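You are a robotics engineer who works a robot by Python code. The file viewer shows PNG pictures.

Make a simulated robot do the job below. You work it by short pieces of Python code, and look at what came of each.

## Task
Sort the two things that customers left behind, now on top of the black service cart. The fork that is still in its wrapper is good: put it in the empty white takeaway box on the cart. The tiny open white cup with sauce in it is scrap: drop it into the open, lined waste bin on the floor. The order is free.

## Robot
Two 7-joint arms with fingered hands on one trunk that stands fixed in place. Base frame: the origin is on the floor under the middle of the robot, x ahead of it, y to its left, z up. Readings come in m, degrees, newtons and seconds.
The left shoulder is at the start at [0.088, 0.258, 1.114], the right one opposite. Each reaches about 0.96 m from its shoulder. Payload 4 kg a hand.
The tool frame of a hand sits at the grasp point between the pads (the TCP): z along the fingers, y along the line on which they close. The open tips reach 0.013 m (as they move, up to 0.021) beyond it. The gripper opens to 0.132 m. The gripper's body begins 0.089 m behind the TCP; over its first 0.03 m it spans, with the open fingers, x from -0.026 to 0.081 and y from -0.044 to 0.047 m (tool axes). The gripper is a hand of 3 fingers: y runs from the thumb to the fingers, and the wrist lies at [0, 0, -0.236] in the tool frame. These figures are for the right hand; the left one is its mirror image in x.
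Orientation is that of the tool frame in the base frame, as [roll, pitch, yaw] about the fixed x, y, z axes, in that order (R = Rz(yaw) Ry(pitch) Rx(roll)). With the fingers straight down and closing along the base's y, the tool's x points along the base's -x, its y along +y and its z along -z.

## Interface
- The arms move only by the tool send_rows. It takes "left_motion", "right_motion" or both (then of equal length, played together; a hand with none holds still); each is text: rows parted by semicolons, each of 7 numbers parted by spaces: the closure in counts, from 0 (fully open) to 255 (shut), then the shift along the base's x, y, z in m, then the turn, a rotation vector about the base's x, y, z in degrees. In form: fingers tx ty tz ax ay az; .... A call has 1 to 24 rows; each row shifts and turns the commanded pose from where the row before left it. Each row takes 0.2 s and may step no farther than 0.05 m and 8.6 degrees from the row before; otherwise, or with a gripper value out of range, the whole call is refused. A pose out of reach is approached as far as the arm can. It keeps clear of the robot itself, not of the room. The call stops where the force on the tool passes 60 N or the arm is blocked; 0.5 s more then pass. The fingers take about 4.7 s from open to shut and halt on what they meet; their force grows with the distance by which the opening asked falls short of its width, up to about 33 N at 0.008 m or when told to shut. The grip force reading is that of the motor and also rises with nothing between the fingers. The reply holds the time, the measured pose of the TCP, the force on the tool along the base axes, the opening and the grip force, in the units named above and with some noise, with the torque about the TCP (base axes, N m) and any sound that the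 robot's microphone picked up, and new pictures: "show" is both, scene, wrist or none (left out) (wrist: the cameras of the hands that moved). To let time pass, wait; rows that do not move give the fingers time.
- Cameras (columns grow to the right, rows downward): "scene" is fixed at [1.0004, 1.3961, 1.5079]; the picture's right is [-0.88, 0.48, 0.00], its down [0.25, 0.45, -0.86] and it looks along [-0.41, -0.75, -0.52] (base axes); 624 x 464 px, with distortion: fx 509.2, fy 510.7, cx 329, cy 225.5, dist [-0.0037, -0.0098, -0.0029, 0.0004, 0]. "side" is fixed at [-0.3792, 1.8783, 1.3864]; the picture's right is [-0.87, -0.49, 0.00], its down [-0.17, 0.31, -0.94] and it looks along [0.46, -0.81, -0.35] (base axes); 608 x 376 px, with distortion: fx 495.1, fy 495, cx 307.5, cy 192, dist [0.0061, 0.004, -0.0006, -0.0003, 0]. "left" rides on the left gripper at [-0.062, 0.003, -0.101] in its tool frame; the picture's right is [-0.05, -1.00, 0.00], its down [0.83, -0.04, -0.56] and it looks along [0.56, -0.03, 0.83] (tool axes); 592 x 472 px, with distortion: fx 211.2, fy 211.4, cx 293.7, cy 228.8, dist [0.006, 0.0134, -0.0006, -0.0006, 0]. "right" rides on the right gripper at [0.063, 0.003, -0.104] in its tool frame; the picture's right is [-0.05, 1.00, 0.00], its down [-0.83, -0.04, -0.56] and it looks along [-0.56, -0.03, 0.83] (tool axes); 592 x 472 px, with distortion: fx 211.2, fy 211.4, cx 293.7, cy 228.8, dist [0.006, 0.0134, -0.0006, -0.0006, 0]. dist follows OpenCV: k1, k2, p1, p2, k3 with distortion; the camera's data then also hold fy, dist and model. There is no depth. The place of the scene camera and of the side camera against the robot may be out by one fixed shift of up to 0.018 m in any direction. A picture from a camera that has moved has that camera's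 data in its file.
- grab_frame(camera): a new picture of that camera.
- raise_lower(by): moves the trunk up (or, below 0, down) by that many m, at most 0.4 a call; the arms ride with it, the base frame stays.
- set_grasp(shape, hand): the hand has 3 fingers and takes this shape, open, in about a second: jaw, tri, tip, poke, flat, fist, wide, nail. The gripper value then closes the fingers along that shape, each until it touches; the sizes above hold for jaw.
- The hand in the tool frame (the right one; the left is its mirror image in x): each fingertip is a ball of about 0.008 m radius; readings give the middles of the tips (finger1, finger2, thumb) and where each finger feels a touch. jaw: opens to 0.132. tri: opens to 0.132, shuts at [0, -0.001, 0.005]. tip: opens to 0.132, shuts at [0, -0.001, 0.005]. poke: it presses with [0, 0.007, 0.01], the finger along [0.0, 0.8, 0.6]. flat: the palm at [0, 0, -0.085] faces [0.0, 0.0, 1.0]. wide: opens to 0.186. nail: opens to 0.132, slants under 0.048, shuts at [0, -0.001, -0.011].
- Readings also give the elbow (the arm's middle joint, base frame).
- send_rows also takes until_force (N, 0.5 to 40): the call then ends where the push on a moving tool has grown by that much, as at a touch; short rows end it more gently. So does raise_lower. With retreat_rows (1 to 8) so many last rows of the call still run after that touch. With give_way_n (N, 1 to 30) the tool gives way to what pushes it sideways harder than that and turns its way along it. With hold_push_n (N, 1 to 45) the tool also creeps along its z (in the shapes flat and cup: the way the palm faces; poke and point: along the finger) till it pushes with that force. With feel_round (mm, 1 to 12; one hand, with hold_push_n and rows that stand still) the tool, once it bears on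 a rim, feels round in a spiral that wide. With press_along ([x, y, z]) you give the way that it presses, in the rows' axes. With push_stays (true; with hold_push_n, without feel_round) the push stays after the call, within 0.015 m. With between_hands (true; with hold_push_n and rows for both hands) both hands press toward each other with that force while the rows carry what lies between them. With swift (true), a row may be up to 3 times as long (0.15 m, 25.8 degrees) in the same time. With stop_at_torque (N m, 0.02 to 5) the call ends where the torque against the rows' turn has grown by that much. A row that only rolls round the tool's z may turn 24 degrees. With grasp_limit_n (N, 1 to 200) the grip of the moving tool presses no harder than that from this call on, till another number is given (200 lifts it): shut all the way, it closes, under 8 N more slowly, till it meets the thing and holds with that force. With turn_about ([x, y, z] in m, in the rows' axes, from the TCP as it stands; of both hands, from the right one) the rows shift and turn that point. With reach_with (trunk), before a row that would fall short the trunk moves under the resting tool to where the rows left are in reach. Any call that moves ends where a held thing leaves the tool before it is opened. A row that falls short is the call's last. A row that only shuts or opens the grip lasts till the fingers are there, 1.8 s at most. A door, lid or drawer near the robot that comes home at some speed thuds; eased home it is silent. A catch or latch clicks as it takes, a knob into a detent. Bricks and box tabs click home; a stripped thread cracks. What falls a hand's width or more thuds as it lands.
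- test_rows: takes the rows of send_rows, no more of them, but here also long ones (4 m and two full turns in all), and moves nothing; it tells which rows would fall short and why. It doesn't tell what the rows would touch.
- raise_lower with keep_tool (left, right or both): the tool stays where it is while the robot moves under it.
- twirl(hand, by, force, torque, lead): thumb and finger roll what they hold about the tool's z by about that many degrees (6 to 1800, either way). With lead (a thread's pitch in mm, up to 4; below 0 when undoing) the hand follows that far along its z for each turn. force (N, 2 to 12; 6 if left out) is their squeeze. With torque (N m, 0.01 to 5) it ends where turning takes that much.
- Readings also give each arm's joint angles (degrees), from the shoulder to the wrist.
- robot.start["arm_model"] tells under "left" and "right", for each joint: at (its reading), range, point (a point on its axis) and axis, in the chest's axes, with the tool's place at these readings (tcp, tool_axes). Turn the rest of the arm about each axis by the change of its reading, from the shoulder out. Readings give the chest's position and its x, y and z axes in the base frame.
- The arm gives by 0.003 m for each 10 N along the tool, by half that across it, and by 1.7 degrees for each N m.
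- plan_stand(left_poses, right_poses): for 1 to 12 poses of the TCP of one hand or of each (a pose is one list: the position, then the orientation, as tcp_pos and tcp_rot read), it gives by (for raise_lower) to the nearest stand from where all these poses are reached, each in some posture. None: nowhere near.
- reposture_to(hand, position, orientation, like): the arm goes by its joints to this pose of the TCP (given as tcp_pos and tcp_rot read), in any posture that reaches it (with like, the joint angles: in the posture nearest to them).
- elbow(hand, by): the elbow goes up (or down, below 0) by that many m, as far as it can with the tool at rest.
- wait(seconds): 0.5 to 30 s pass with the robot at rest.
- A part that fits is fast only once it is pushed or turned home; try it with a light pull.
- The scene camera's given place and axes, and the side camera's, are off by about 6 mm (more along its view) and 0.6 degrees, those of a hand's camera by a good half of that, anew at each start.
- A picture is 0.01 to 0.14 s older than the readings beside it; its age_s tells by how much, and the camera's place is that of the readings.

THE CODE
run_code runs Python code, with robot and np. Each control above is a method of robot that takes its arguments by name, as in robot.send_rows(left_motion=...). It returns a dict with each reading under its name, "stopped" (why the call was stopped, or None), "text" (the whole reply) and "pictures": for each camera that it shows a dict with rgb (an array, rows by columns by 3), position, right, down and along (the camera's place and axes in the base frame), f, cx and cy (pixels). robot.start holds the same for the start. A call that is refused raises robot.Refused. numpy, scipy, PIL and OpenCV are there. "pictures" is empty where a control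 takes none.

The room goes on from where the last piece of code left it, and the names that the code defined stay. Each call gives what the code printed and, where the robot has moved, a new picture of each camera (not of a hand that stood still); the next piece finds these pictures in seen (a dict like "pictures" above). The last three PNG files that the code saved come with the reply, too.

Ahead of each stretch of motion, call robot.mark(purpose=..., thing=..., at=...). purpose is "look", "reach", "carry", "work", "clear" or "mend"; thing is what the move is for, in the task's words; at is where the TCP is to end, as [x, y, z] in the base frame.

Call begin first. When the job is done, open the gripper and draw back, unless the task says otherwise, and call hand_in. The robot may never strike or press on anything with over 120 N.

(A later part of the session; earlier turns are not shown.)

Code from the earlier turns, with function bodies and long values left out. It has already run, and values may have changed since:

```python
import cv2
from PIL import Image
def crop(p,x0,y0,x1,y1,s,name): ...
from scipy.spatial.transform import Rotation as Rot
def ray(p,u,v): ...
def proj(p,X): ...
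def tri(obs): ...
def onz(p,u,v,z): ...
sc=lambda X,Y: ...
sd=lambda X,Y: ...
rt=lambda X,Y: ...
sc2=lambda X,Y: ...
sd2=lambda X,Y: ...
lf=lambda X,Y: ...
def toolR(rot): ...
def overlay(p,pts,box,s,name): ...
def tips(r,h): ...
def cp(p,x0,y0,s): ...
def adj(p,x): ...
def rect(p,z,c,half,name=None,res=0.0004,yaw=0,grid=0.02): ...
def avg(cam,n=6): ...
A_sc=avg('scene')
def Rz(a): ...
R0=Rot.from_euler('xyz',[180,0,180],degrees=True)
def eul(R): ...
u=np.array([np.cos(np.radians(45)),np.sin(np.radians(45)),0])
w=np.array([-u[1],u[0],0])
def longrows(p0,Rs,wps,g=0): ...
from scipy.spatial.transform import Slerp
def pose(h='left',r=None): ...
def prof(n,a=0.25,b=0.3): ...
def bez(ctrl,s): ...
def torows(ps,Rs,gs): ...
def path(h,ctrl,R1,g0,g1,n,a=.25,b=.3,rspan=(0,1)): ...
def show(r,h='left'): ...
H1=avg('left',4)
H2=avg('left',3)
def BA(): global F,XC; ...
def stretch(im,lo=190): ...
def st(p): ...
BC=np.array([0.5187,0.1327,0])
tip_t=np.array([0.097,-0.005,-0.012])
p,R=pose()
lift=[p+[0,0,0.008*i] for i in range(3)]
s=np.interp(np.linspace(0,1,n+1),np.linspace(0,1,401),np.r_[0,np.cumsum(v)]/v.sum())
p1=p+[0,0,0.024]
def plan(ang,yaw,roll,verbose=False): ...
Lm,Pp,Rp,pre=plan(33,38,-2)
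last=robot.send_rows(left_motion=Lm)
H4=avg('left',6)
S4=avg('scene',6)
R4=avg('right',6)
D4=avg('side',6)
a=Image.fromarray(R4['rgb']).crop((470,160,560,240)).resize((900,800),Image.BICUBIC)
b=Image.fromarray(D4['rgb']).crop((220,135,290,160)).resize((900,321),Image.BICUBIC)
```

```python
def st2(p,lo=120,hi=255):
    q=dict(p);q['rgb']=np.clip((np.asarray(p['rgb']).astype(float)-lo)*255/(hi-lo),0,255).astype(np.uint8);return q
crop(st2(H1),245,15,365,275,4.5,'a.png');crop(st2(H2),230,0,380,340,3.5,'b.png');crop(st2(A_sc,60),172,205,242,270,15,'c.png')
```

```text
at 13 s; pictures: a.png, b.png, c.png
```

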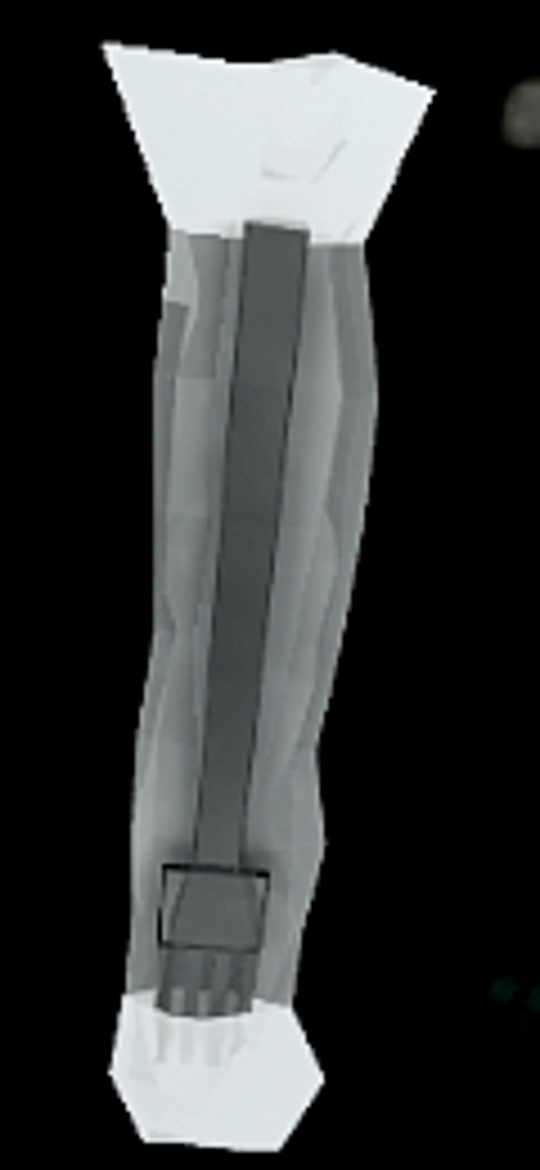

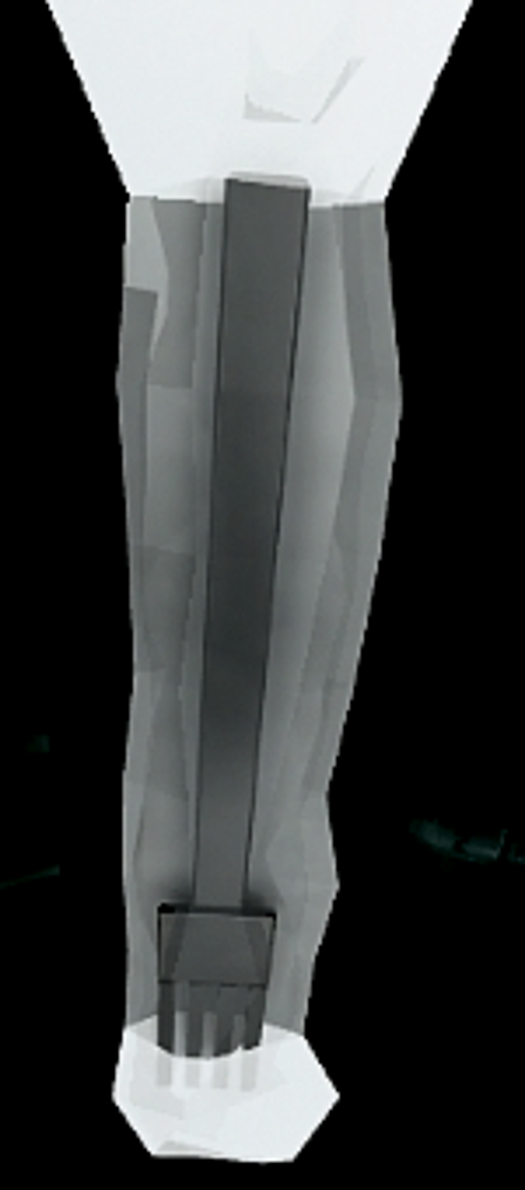

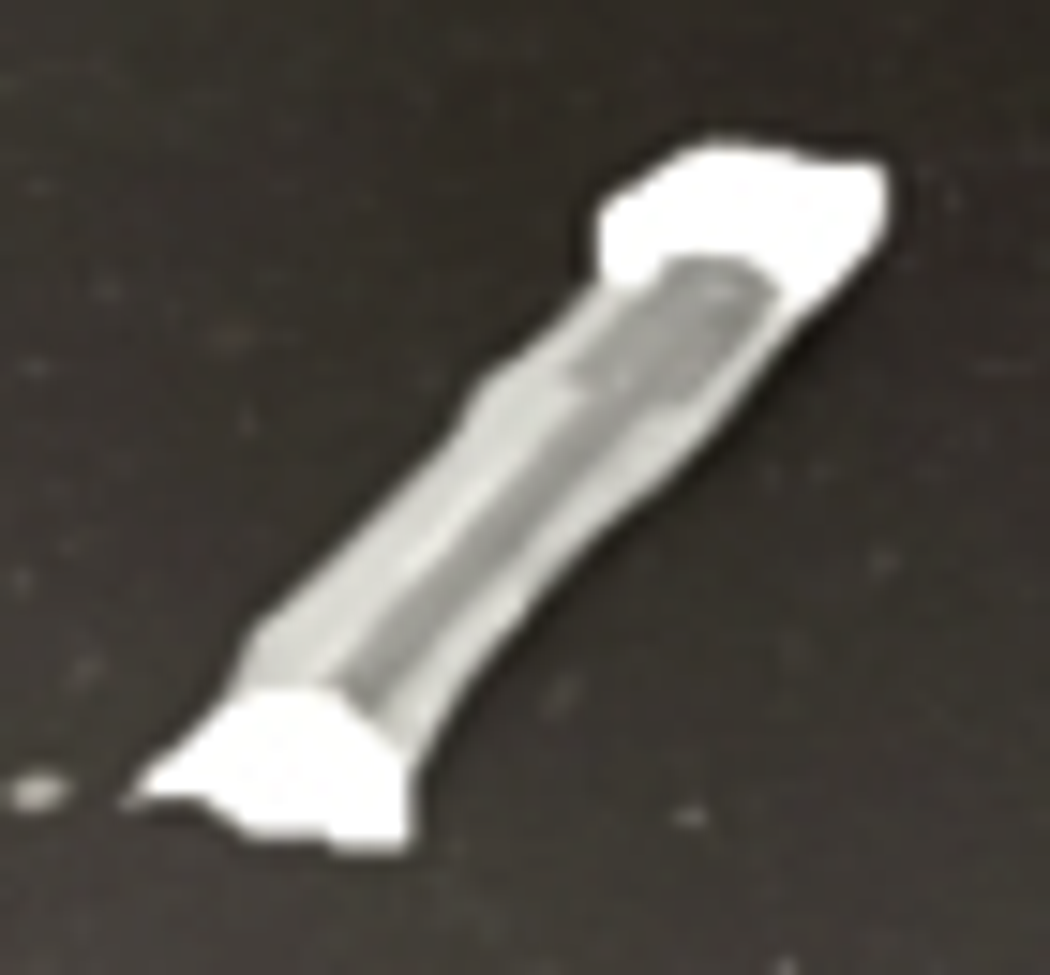

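```python
s4=cp(adj(S4,XC),180,200,15);h4=cp(adj(H4,XC),225,0,5);r4=cp(adj(R4,XC),470,160,10)
pts=dict(speck3=[s4(570,890),h4(3,40)],speck=[s4(716,22),r4(8,122),(adj(H4,XC),319.3,255.3)],
 c1=[s4(132,745),h4(409,49),r4(570,692)],c2=[s4(440,770),h4(141,75),r4(806,556)],mid=[s4(345,810),h4(272,58),r4(700,627)],
 c3=[s4(686,140),h4(417,1087),r4(203,232)],c4=[s4(853,178),r4(370,110)],c5=[s4(858,232),r4(464,133)],c6=[s4(577,212),h4(446,995),r4(207,296)],
 dot=[s4(476,540),h4(290,490),r4(580,471)],dot2=[s4(726,233),h4(320,970),r4(370,222)],
 e1=[s4(697,408),h4(240,762),r4(545,295)],e2=[s4(636,468),h4(246,675),r4(558,352)],e3=[s4(520,672),h4(197,345),r4(680,455)],e4=[s4(740,305),h4(270,938),r4(452,215)],e5=[s4(553,262),h4(431,918),r4(285,342)])
Q={}
for k,o in pts.items():
    Q[k],e=tri(o);print(k,Q[k],'h %.4f'%(Q[k][2]-.849),e)
h1b=cp(adj(H1,XC),245,15,4.5);s1b=cp(adj(A_sc,XC),172,205,15)
for k,o in dict(e1=[s1b(482,380),h1b(325,845)],e2=[s1b(455,435),h1b(317,755)],e3=[s1b(256,628),h1b(376,395)],e6=[s1b(412,770),h1b(168,230)],hend=[s1b(345,703),h1b(277,228)],hl=[s1b(688,403),h1b(163,865)],hr=[s1b(563,378),h1b(268,873)]).items():
    X,e=tri(o);print('before',k,X,'h %.4f'%(X[2]-.849),e)
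cen=(Q['c1']+Q['c2']+Q['c3']+Q['c4'])/4;d=(Q['c1']+Q['c2']-Q['c3']-Q['c4'])/2;yw=np.degrees(np.arctan2(d[1],d[0]));print(cen,yw)
Image.fromarray(np.hstack([rect(adj(p_,XC),0.858,cen,0.12,yaw=yw,grid=0.01) for p_ in (H4,S4)])).save('a.png')
```

```text
speck3 [0.7646 0.4643 0.8487] h -0.0003 [0.0, 0.0]
speck [0.6556 0.2166 0.848 ] h -0.0010 [0.0005, 0.0004, 0.0005]
c1 [0.8136 0.4086 0.8572] h 0.0082 [0.0004, 0.0009, 0.0009]
c2 [0.7755 0.439  0.8579] h 0.0089 [0.0006, 0.0015, 0.0015]
mid [0.7938 0.4295 0.8532] h 0.0042 [0.006, 0.0042, 0.0025]
c3 [0.6806 0.2665 0.8541] h 0.0051 [0.003, 0.002, 0.0018]
c4 [0.6558 0.2882 0.8523] h 0.0033 [0.0001, 0.0001]
c5 [0.662  0.3087 0.8538] h 0.0048 [0.0001, 0.0001]
c6 [0.701  0.2772 0.8509] h 0.0019 [0.0015, 0.002, 0.0018]
dot [0.7496 0.3768 0.8563] h 0.0073 [0.0007, 0.0011, 0.0015]
dot2 [0.6836 0.3024 0.8537] h 0.0047 [0.0023, 0.0029, 0.0022]
e1 [0.7044 0.3488 0.8522] h 0.0032 [0.0007, 0.0013, 0.0013]
e2 [0.7189 0.3602 0.8515] h 0.0025 [0.0004, 0.0007, 0.0007]
e3 [0.7533 0.4074 0.8491] h 0.0001 [0.0016, 0.0033, 0.0037]
e4 [0.6836 0.3179 0.8513] h 0.0023 [0.0028, 0.0012, 0.0017]
e5 [0.7112 0.295  0.8546] h 0.0056 [0.0004, 0.0013, 0.001]
before e1 [0.7579 0.3427 0.8567] h 0.0077 [0.0001, 0.0001]
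before e2 [0.7674 0.3586 0.8578] h 0.0088 [0.0003, 0.0003]
before e3 [0.8099 0.3986 0.8582] h 0.0092 [0.0002, 0.0002]
before e6 [0.7983 0.4361 0.8509] h 0.0019 [0.0003, 0.0003]
before hend [0.8073 0.4256 0.8595] h 0.0105 [0.0032, 0.0032]
before hl [0.7294 0.3591 0.8529] h 0.0039 [0.0002, 0.0002]
before hr [0.7452 0.3444 0.8543] h 0.0053 [0.0003, 0.0003]
[0.731375 0.350575 0.855375] 49.21395863387816
at 13 s; pictures: a.png
```

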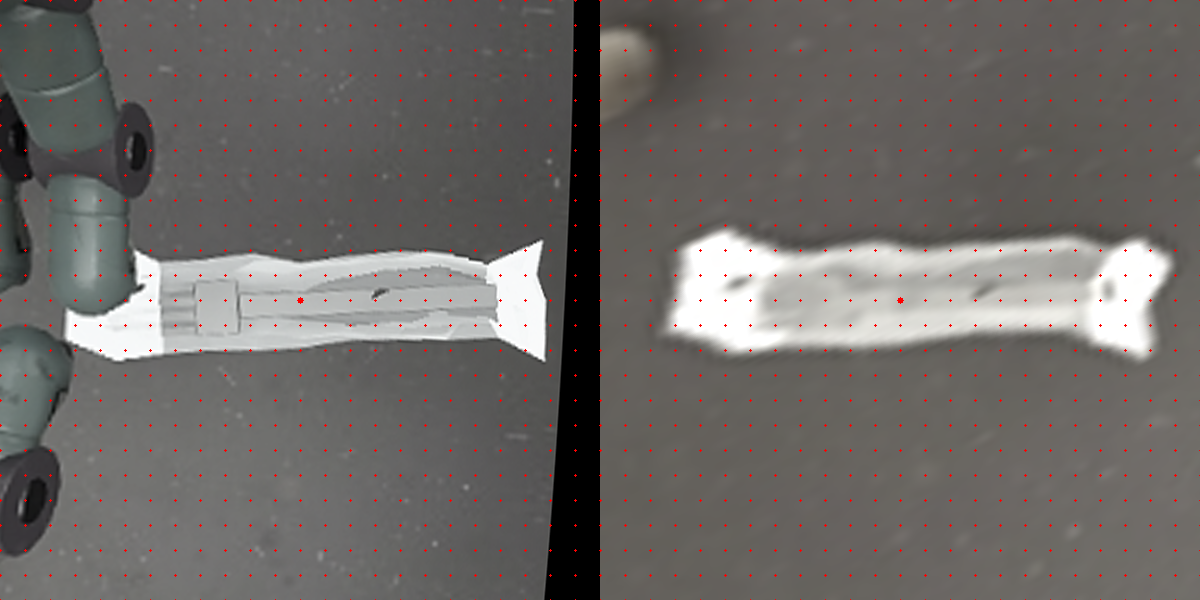

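```python
Rg=Rz(49.8)*R0
uf=Rz(49.8).apply([1,0,0]);wf=Rz(49.8).apply([0,1,0])
G=np.array([0.7322,0.3518,0.8655])
robot.mark(purpose='mend',thing='the fork in its wrapper',at=[0.7322,0.3518,0.862])
Lm,ps,Rs=path('left',[G+[0,0,0.07],G],Rg,0,160,14,a=.2,b=.4,rspan=(0,.8))
t=robot.test_rows(left_motion=Lm+'; 160 0 0 -0.01 0 0 0')['text'];print(t)
assert t.startswith('every')
last=robot.set_grasp(shape='jaw',hand='left')
Lm,ps,Rs=path('left',[G+[0,0,0.07],G],Rg,8,160,14,a=.2,b=.4,rspan=(0,.8))
last=robot.send_rows(left_motion=Lm,grasp_limit_n=200);show(last)
last=robot.send_rows(left_motion='; '.join(['160 0 0 0 0 0 0']*6),hold_push_n=4);show(last)
H5=avg('left',3);S5=avg('scene',3)
crop(H5,150,60,450,330,4,'a.png');crop(S5,165,170,265,270,8,'b.png')
```

```text
every row is in reach
left fingertips at the last pose, as now bent (base frame): [[0.734, 0.365, 0.868], [0.717, 0.347, 0.868], [0.74, 0.344, 0.869]]
stopped None
clock: 17.2
left_tcp_pos: [0.7316, 0.3508, 0.8649]
left_tcp_rot: [179.8, 0.3, -130.4]
left_wrist_force: [-0.5, 0.3, 0.3]
left_torque: [-0.05, -0.02, 0.0]
left_width: 0.048
left_grip_force: 0.0
left_shape: jaw
left_fingertips: [[-0.0125, 0.0318, 0.0051], [0.0123, 0.0318, 0.0045], [0.0, -0.0317, 0.0039]]
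left_joint angles: [-61.5, 142.7, 55.7, 52.6, -65.4, 77.8, -31.3]
left_elbow: [0.3696, 0.4431, 1.1701]
left joints allow a turn about the tool's z of: [140.0, -200.0]
trunk travel left (down, up): [-0.156, 0.306]
chest position: [0.0548, 0.0009, 1.1219]
chest axes: [[0.9706, -0.0001, -0.2407], [0.0, 1.0, -0.0005], [0.2407, 0.0005, 0.9706]]
stopped None
clock: 18.5
left_tcp_pos: [0.7317, 0.3508, 0.8648]
left_tcp_rot: [179.6, 0.3, -130.4]
left_wrist_force: [-0.6, 0.2, 5.7]
left_mean force: [-0.24, 0.24, 3.87]
left_torque: [0.07, 0.11, -0.01]
left_width: 0.0494
left_grip_force: 0.1
left_shape: jaw
left_fingertips: [[-0.0123, 0.0319, 0.0064], [0.0123, 0.0318, 0.0045], [-0.0009, -0.0339, 0.0036]]
left_touch: [[-0.0104, 0.0328, 0.0151], [0.0133, 0.0331, 0.0152], -]
left_joint angles: [-61.6, 143.0, 55.6, 52.1, -65.2, 78.0, -31.4]
left_elbow: [0.3697, 0.4426, 1.1697]
left joints allow a turn about the tool's z of: [140.0, -200.0]
trunk travel left (down, up): [-0.156, 0.306]
chest position: [0.0542, 0.0006, 1.1219]
chest axes: [[0.9707, -0.0001, -0.2402], [0.0, 1.0, -0.0003], [0.2402, 0.0003, 0.9707]]
at 19 s; pictures: scene, left, side, a.png, b.png
```

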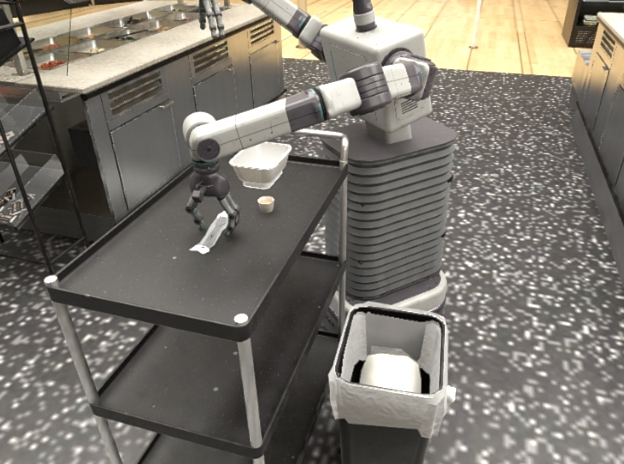

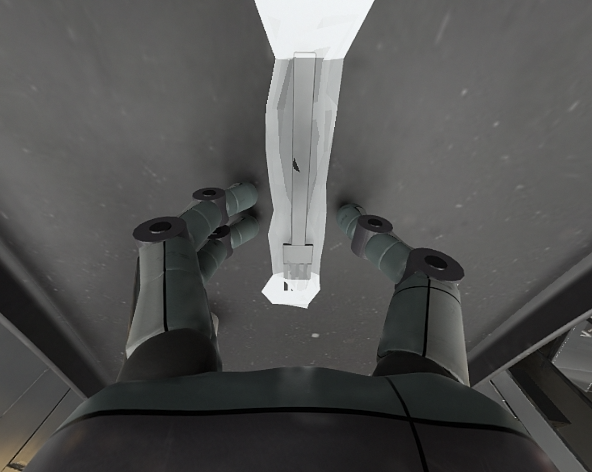

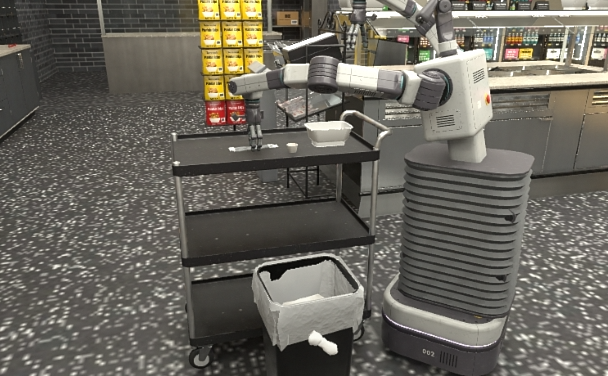

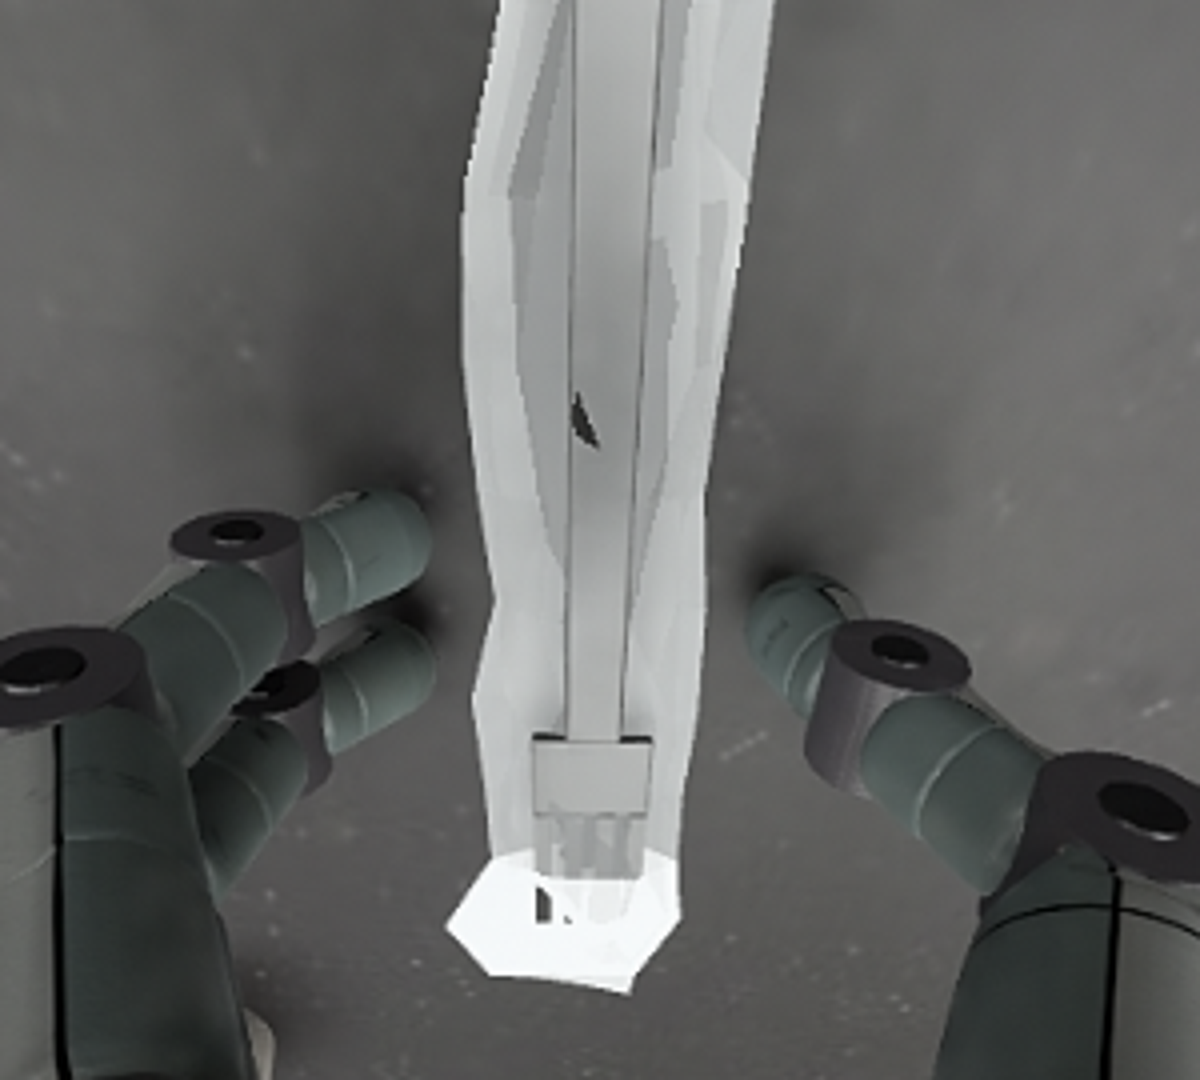

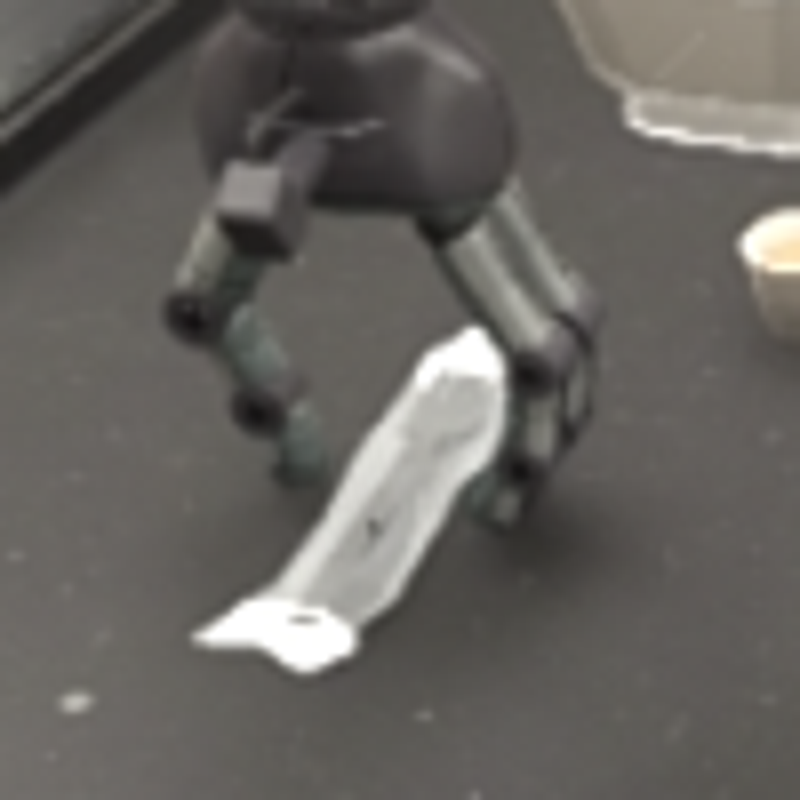

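```python
a=uf*0.6
last=robot.send_rows(left_motion='255 0 0 0 %.3f %.3f 0; 255 0 0 0 0 0 0; 255 0 0 0 0 0 0'%(a[0],a[1])+'; 255 0 0 0 0 0 0'*7,hold_push_n=3,grasp_limit_n=3);show(last)
H6=avg('left',3);S6=avg('scene',3)
crop(H6,150,60,450,330,4,'a.png');crop(S6,165,170,265,270,8,'b.png')
g=robot.grab_frame(camera='left');print(g.keys())
```

```text
stopped None
clock: 20.7
left_tcp_pos: [0.7328, 0.3508, 0.8644]
left_tcp_rot: [179.5, 0.3, -130.1]
left_wrist_force: [0.0, -0.3, 1.8]
left_mean force: [0.36, -0.57, 3.09]
left_torque: [-0.03, -0.03, -0.02]
left_width: 0.0267
left_grip_force: 3.2
left_shape: jaw
left_fingertips: [[-0.0119, 0.0197, 0.0053], [0.0123, 0.0198, 0.0054], [0.0008, -0.0245, 0.0043]]
left_touch: [[-0.0107, 0.0138, 0.0064], [0.0125, 0.0134, 0.0057], [0.0005, -0.0216, 0.008]]
left_joint angles: [-61.6, 143.1, 55.5, 52.0, -65.1, 78.0, -31.2]
left_elbow: [0.3687, 0.4405, 1.1699]
left joints allow a turn about the tool's z of: [140.0, -200.0]
trunk travel left (down, up): [-0.156, 0.306]
chest position: [0.0545, 0.0007, 1.1219]
chest axes: [[0.9707, -0.0001, -0.2405], [0.0, 1.0, -0.0003], [0.2405, 0.0003, 0.9707]]
dict_keys(['stopped', 'text', 'taken', 'pictures'])
at 21 s; pictures: scene, left, side, a.png, b.png
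```

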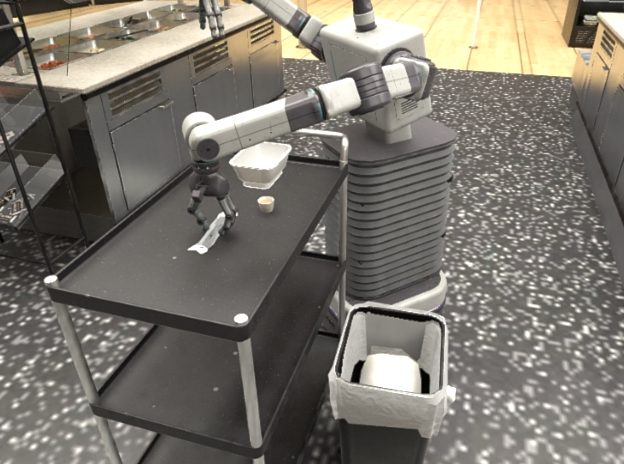

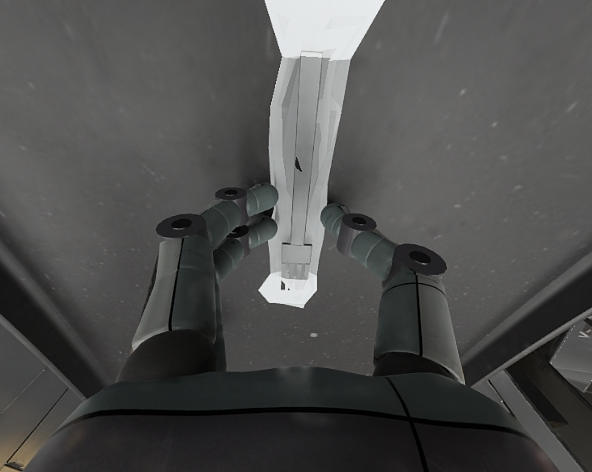

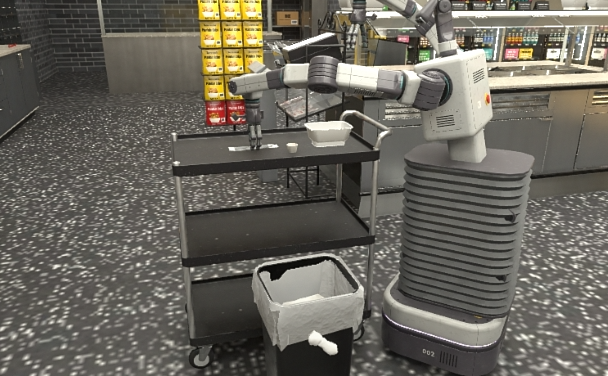

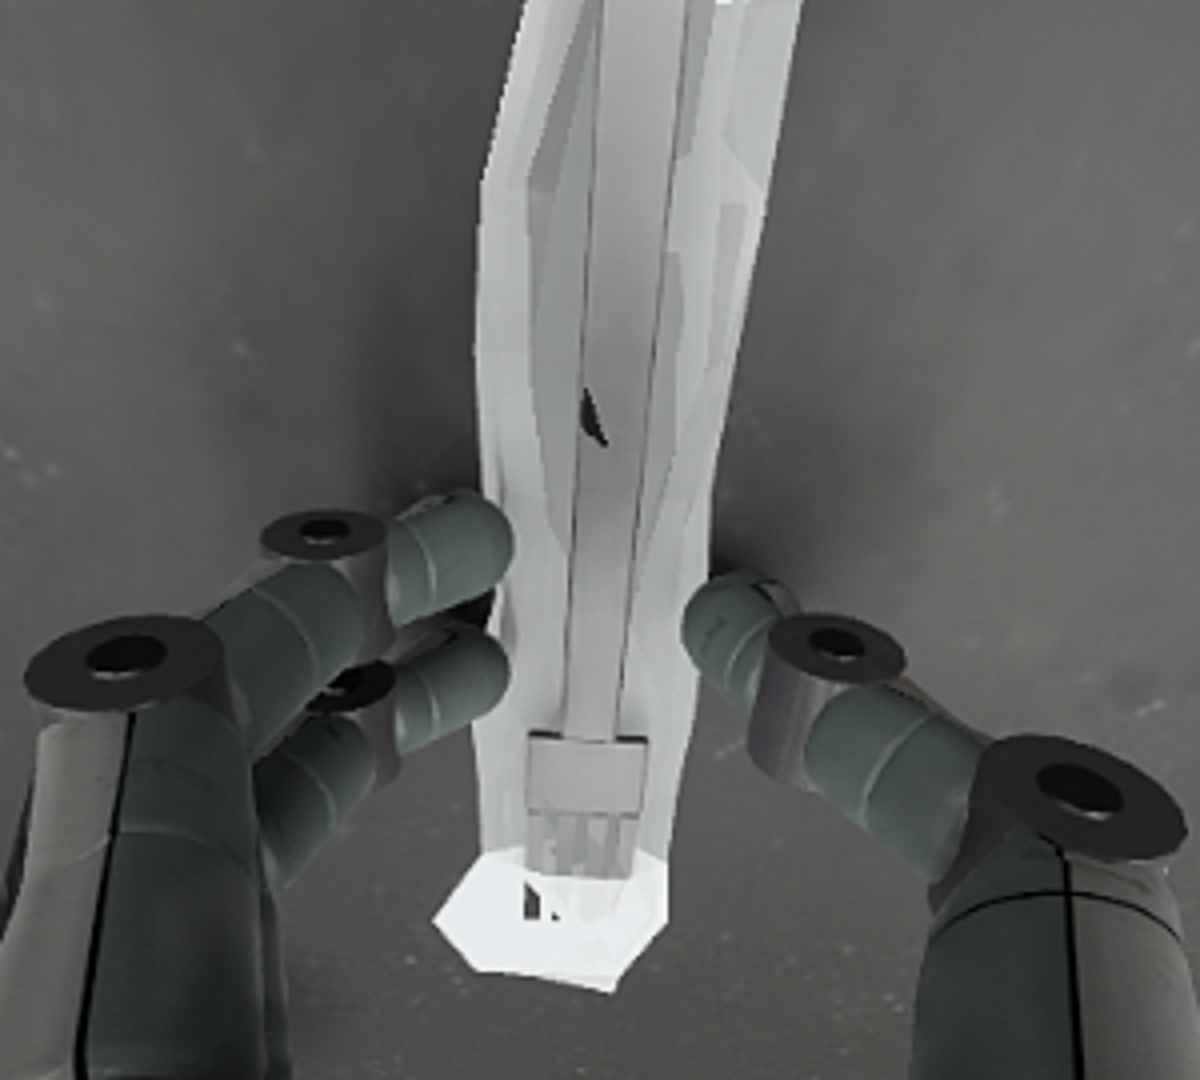

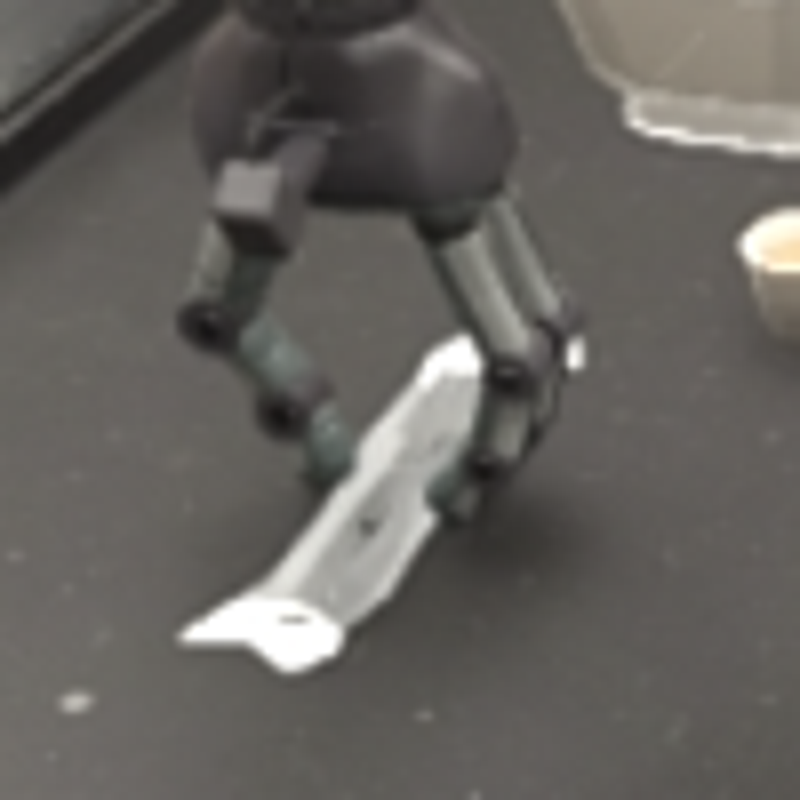

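```python
grip=last
robot.mark(purpose='carry',thing='the fork in its wrapper, to the white takeaway box',at=[0.534,0.149,0.925])
last=robot.send_rows(left_motion='255 0 0 0.005 0 0 0; 255 0 0 0.007 0 0 0',show='wrist');show(last)
seq=[(last['clock'],last['pictures']['left'])]
for i in range(3):
    g=robot.grab_frame(camera='left');seq.append((g['taken'],g['pictures']['left']))
def gray(p): return cv2.cvtColor(np.asarray(p['rgb']).astype(np.uint8),cv2.COLOR_RGB2GRAY)
fp=np.float32([[298,164],[283,245],[310,245],[283,285],[303,307],[259,290],[300,55],[322,55],[262,195],[335,215]])
def track(a,b): return (cv2.calcOpticalFlowPyrLK(gray(a),gray(b),fp,None,winSize=(13,13),maxLevel=1)[0]-fp).round(2)
for t_,q in seq: print(t_,track(H6,q).astype(float).round(1).tolist())
H7=dict(seq[-1][1]);H7['name']='left'
crop(H7,150,60,450,330,4,'a.png')
```

```text
stopped None
clock: 21.5
left_tcp_pos: [0.7312, 0.3514, 0.8749]
left_tcp_rot: [179.4, 0.3, -130.1]
left_wrist_force: [0.1, 0.0, 0.4]
left_torque: [0.01, -0.04, 0.02]
left_width: 0.0267
left_grip_force: 3.5
left_shape: jaw
left_fingertips: [[-0.0119, 0.0197, 0.0053], [0.0123, 0.0198, 0.0054], [0.0008, -0.0245, 0.0043]]
left_touch: [[-0.0117, 0.0134, 0.0059], [0.0113, 0.0133, 0.005], [-0.0004, -0.017, 0.004]]
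left_joint angles: [-60.5, 143.1, 55.2, 52.1, -64.9, 79.0, -31.2]
left_elbow: [0.3704, 0.4411, 1.1722]
left joints allow a turn about the tool's z of: [140.0, -200.0]
trunk travel left (down, up): [-0.157, 0.305]
chest position: [0.0545, 0.0008, 1.1219]
chest axes: [[0.9706, -0.0001, -0.2405], [0.0, 1.0, -0.0004], [0.2405, 0.0004, 0.9706]]
21.5 [[0.2, 0.4], [0.4, -0.2], [-0.3, -0.2], [0.1, -0.6], [-0.0, -0.8], [0.2, -0.7], [0.6, -0.0], [-5.5, -0.4], [-0.1, -0.3], [-0.1, 0.1]]
 [[0.2, 0.4], [0.4, -0.2], [-0.3, -0.2], [0.1, -0.6], [0.0, -0.8], [0.1, -0.7], [0.6, 0.1], [-5.5, -0.4], [-0.1, -0.5], [-0.0, -0.0]]
 [[0.2, 0.4], [0.4, -0.2], [-0.4, -0.2], [0.1, -0.6], [0.0, -0.8], [0.1, -0.7], [0.6, 0.2], [-5.5, -0.3], [-0.2, -0.7], [0.0, -0.2]]
 [[0.2, 0.4], [0.5, -0.2], [-0.5, -0.2], [0.1, -0.6], [0.0, -0.8], [0.1, -0.7], [0.6, 0.3], [-5.4, -0.2], [-0.3, -1.2], [0.1, -0.3]]
at 22 s; pictures: scene, left, side, a.png
```

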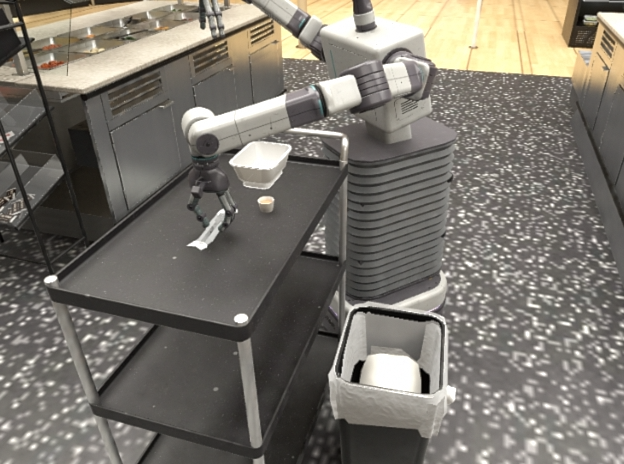

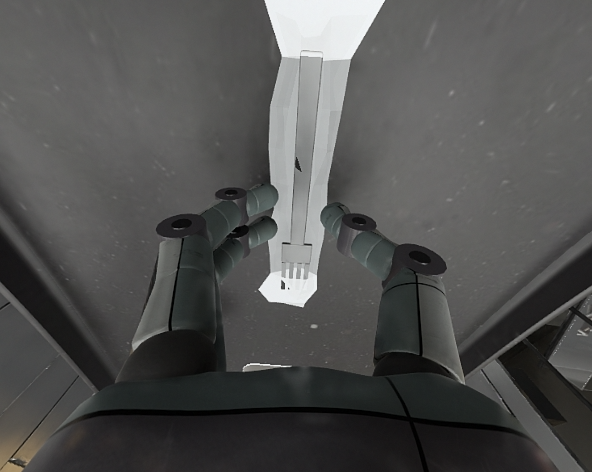

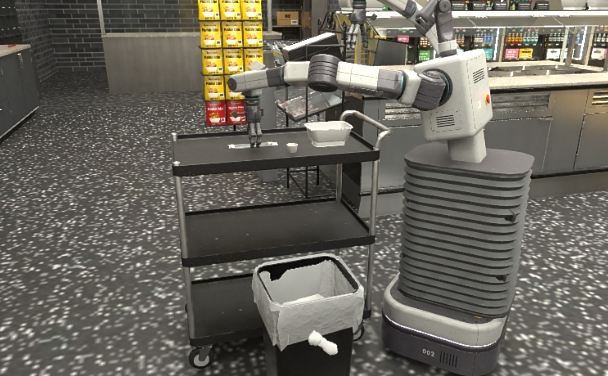

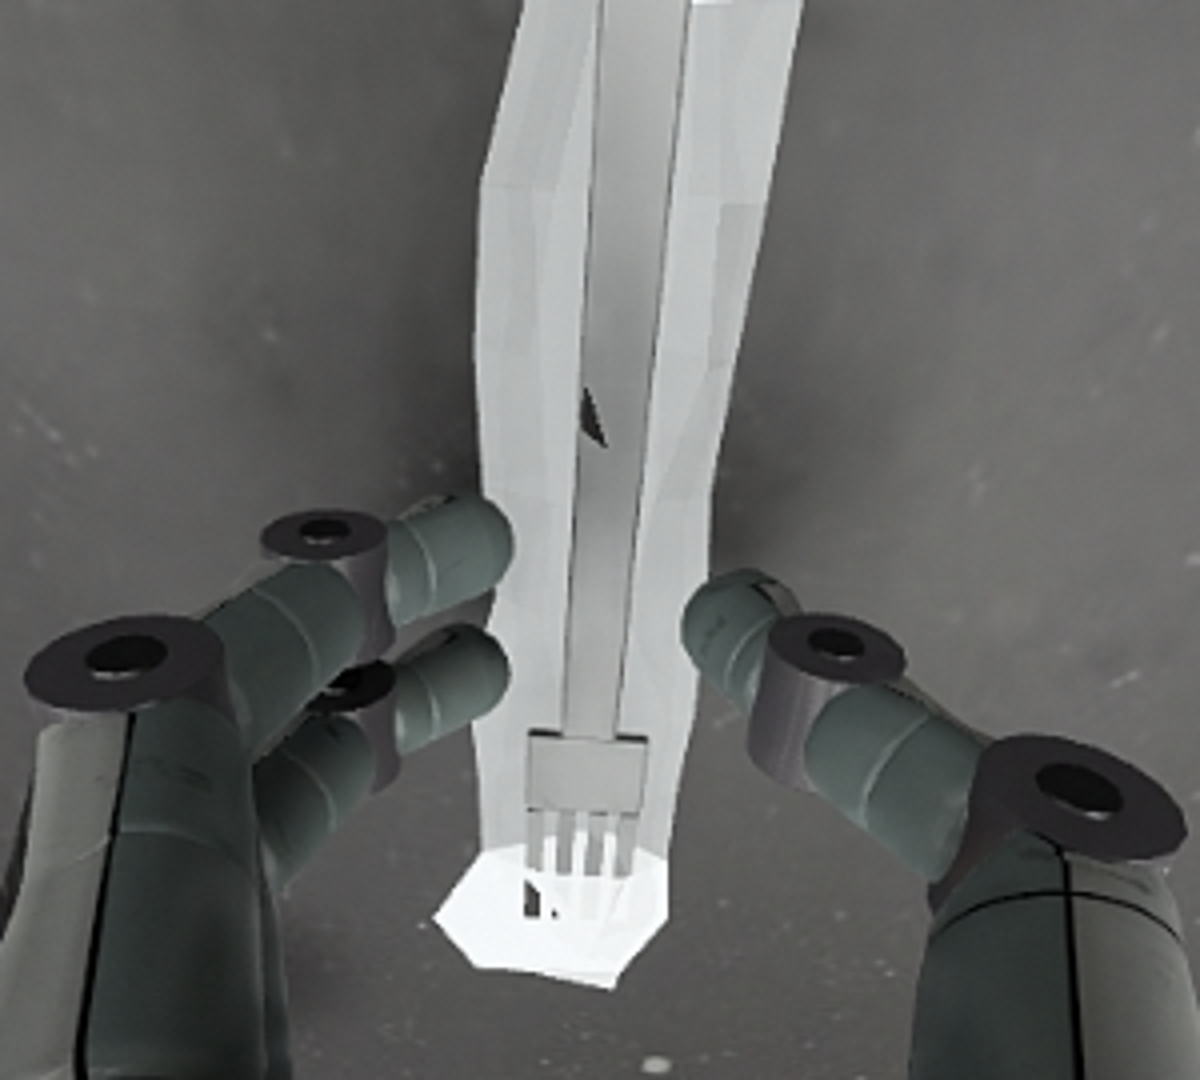

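```python
last=robot.wait(seconds=1.0);show(last)
H8=avg('left',1)
print(track(H7,H8).astype(float).round(2).tolist())
crop(H8,150,60,450,330,4,'a.png')
```

```text
stopped None
clock: 22.5
left_tcp_pos: [0.7313, 0.3513, 0.8745]
left_tcp_rot: [179.4, 0.3, -130.1]
left_wrist_force: [0.5, 0.4, -0.7]
left_mean force: [0.01, 0.01, -0.03]
left_torque: [0.03, 0.02, 0.0]
left_width: 0.0267
left_grip_force: 3.0
left_shape: jaw
left_fingertips: [[-0.0119, 0.0197, 0.0053], [0.0123, 0.0198, 0.0054], [0.0008, -0.0245, 0.0043]]
left_touch: [[-0.0121, 0.0126, 0.0056], [0.0117, 0.0136, 0.0049], [-0.0002, -0.0171, 0.0033]]
left_joint angles: [-60.6, 143.1, 55.3, 52.1, -64.9, 79.0, -31.2]
left_elbow: [0.3704, 0.4411, 1.1722]
trunk travel left (down, up): [-0.157, 0.305]
chest position: [0.0547, 0.0009, 1.1219]
chest axes: [[0.9706, -0.0001, -0.2407], [0.0, 1.0, -0.0005], [0.2407, 0.0005, 0.9706]]
[[-0.11, -0.15], [-0.3, -0.04], [0.41, 0.03], [-0.01, 0.01], [-0.07, -0.22], [0.24, 0.01], [-0.1, -0.36], [0.18, -0.44], [0.63, 3.17], [-1.47, 1.75]]
at 23 s; pictures: scene, side, a.png
```

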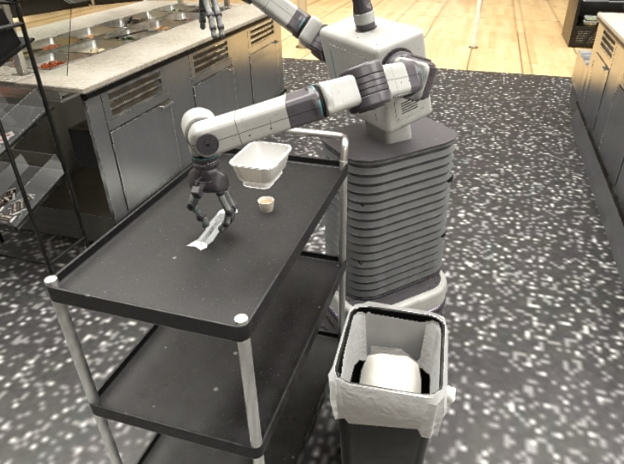

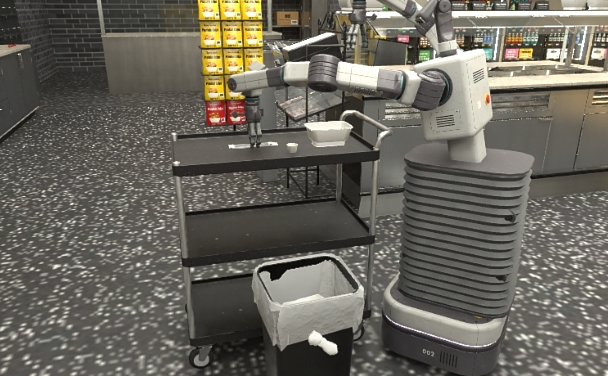

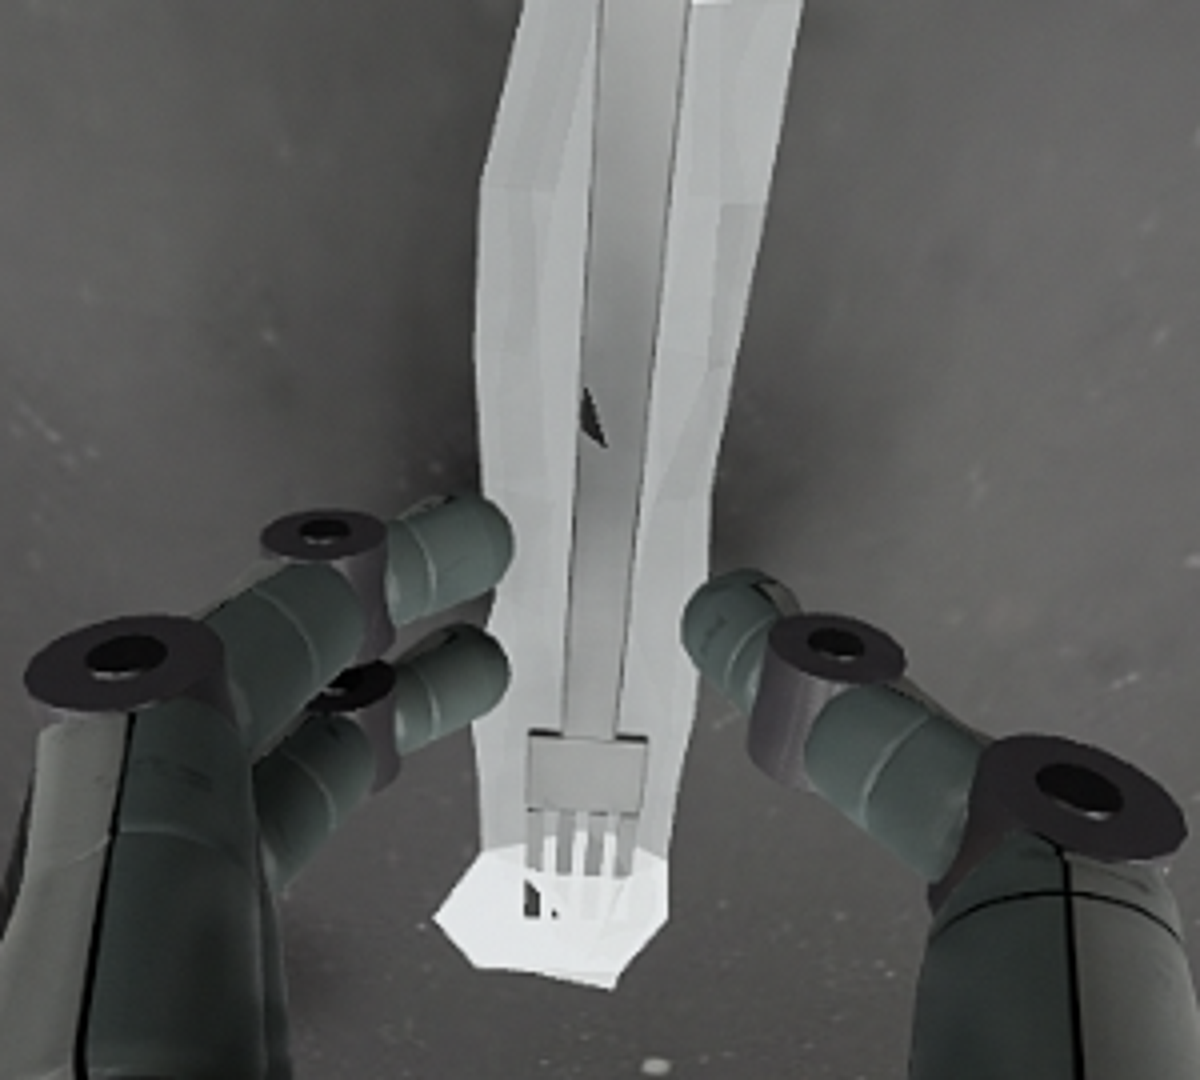

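```python
tip_t=np.array([0.096,-0.002,0.010])
Rp=Rot.from_rotvec(-w*np.radians(22.5))*Rz(45)*R0
e=Rp.apply(tip_t)
Pp=BC+u*(-0.064-e@u)+w*0.002+[0,0,0.8745-e[2]]
pre=Pp+u*0.008+[0,0,0.016]
p,R=pose()
n=20;s=prof(n,.35,.35)
ps=bez([p,p+[0,0,0.125],pre+u*0.11+[0,0,0.095],pre],s)
Rs=Slerp([0,1],Rot.concatenate([R,Rp]))(np.clip((s-.05)/.9,0,1))
for q,Q_ in zip(ps,Rs):
    e=q+Q_.apply(tip_t);L_=q+Q_.apply(np.c_[np.linspace(.096,-.096,97),np.zeros(97),np.full(97,.015)])
    uu=(L_-BC)@u;m=(uu>.078)&(uu<.094)
    print('tcp u %.3f z %.3f  tip u %.3f z %.3f  rim gap %s'%((q-BC)@u,q[2],(e-BC)@u,e[2],(L_[m,2].min()-.923).round(3) if m.any() else ''))
    assert not m.any() or L_[m,2].min()>.935
Lm=torows(ps,Rs,[255]*len(ps))
t=robot.test_rows(left_motion=Lm+'; 255 %.4f %.4f %.4f 0 0 0'%tuple(Pp-pre))['text'];print(t);assert t.startswith('every')
robot.mark(purpose='carry',thing='the fork in its wrapper, to the white takeaway box',at=Pp.round(4).tolist())
last=robot.send_rows(left_motion=Lm);show(last)
H9=avg('left',2);S9=avg('scene',2);R9=avg('right',2);D9=avg('side',2)
crop(H9,100,0,500,380,2.5,'a.png');crop(S9,200,90,330,220,7,'b.png');crop(R9,400,0,592,190,5,'c.png')
```

```text
tcp u 0.305 z 0.875  tip u 0.209 z 0.864  rim gap 
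tcp u 0.305 z 0.876  tip u 0.209 z 0.866  rim gap 
tcp u 0.305 z 0.882  tip u 0.209 z 0.872  rim gap 
tcp u 0.304 z 0.892  tip u 0.208 z 0.882  rim gap 
tcp u 0.301 z 0.905  tip u 0.206 z 0.893  rim gap 
tcp u 0.295 z 0.922  tip u 0.200 z 0.908  rim gap 
tcp u 0.285 z 0.941  tip u 0.190 z 0.924  rim gap 
tcp u 0.268 z 0.959  tip u 0.174 z 0.940  rim gap 
tcp u 0.245 z 0.975  tip u 0.152 z 0.952  rim gap 
tcp u 0.220 z 0.985  tip u 0.127 z 0.959  rim gap 
tcp u 0.193 z 0.990  tip u 0.101 z 0.962  rim gap 
tcp u 0.166 z 0.992  tip u 0.075 z 0.960  rim gap 0.033
tcp u 0.139 z 0.989  tip u 0.049 z 0.954  rim gap 0.034
tcp u 0.112 z 0.983  tip u 0.023 z 0.945  rim gap 0.034
tcp u 0.088 z 0.974  tip u 0.001 z 0.933  rim gap 0.032
tcp u 0.069 z 0.964  tip u -0.018 z 0.922  rim gap 0.029
tcp u 0.054 z 0.955  tip u -0.032 z 0.911  rim gap 0.026
tcp u 0.043 z 0.947  tip u -0.042 z 0.901  rim gap 0.024
tcp u 0.035 z 0.941  tip u -0.050 z 0.896  rim gap 0.021
tcp u 0.030 z 0.938  tip u -0.055 z 0.892  rim gap 0.018
tcp u 0.029 z 0.936  tip u -0.056 z 0.891  rim gap 0.018
every row is in reach
left fingertips at the last pose, as now bent (base frame): [[0.528, 0.172, 0.921], [0.512, 0.157, 0.912], [0.551, 0.133, 0.917]]
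stopped None
clock: 26.8
left_tcp_pos: [0.5373, 0.1547, 0.9365]
left_tcp_rot: [179.6, 22.4, -134.8]
left_wrist_force: [-1.0, 0.1, -0.2]
left_torque: [0.0, 0.0, 0.0]
left_width: 0.0267
left_grip_force: 3.5
left_shape: jaw
left_fingertips: [[-0.0119, 0.0197, 0.0053], [0.0123, 0.0198, 0.0054], [0.0008, -0.0245, 0.0043]]
left_touch: [[-0.0121, 0.0134, 0.0049], [0.0105, 0.0133, 0.005], [0.0003, -0.0174, 0.004]]
left_joint angles: [-43.0, 146.0, 61.9, 108.3, -87.0, 83.5, 23.5]
left_elbow: [0.342, 0.4249, 1.2668]
left joints allow a turn about the tool's z of: [190.0, -150.0]
trunk travel left (down, up): [-0.157, 0.305]
chest position: [0.0548, 0.0003, 1.1224]
chest axes: [[0.9709, 0.0, -0.2397], [0.0, 1.0, 0.0002], [0.2397, -0.0002, 0.9709]]
at 27 s; pictures: scene, left, side, a.png, b.png, c.png
```

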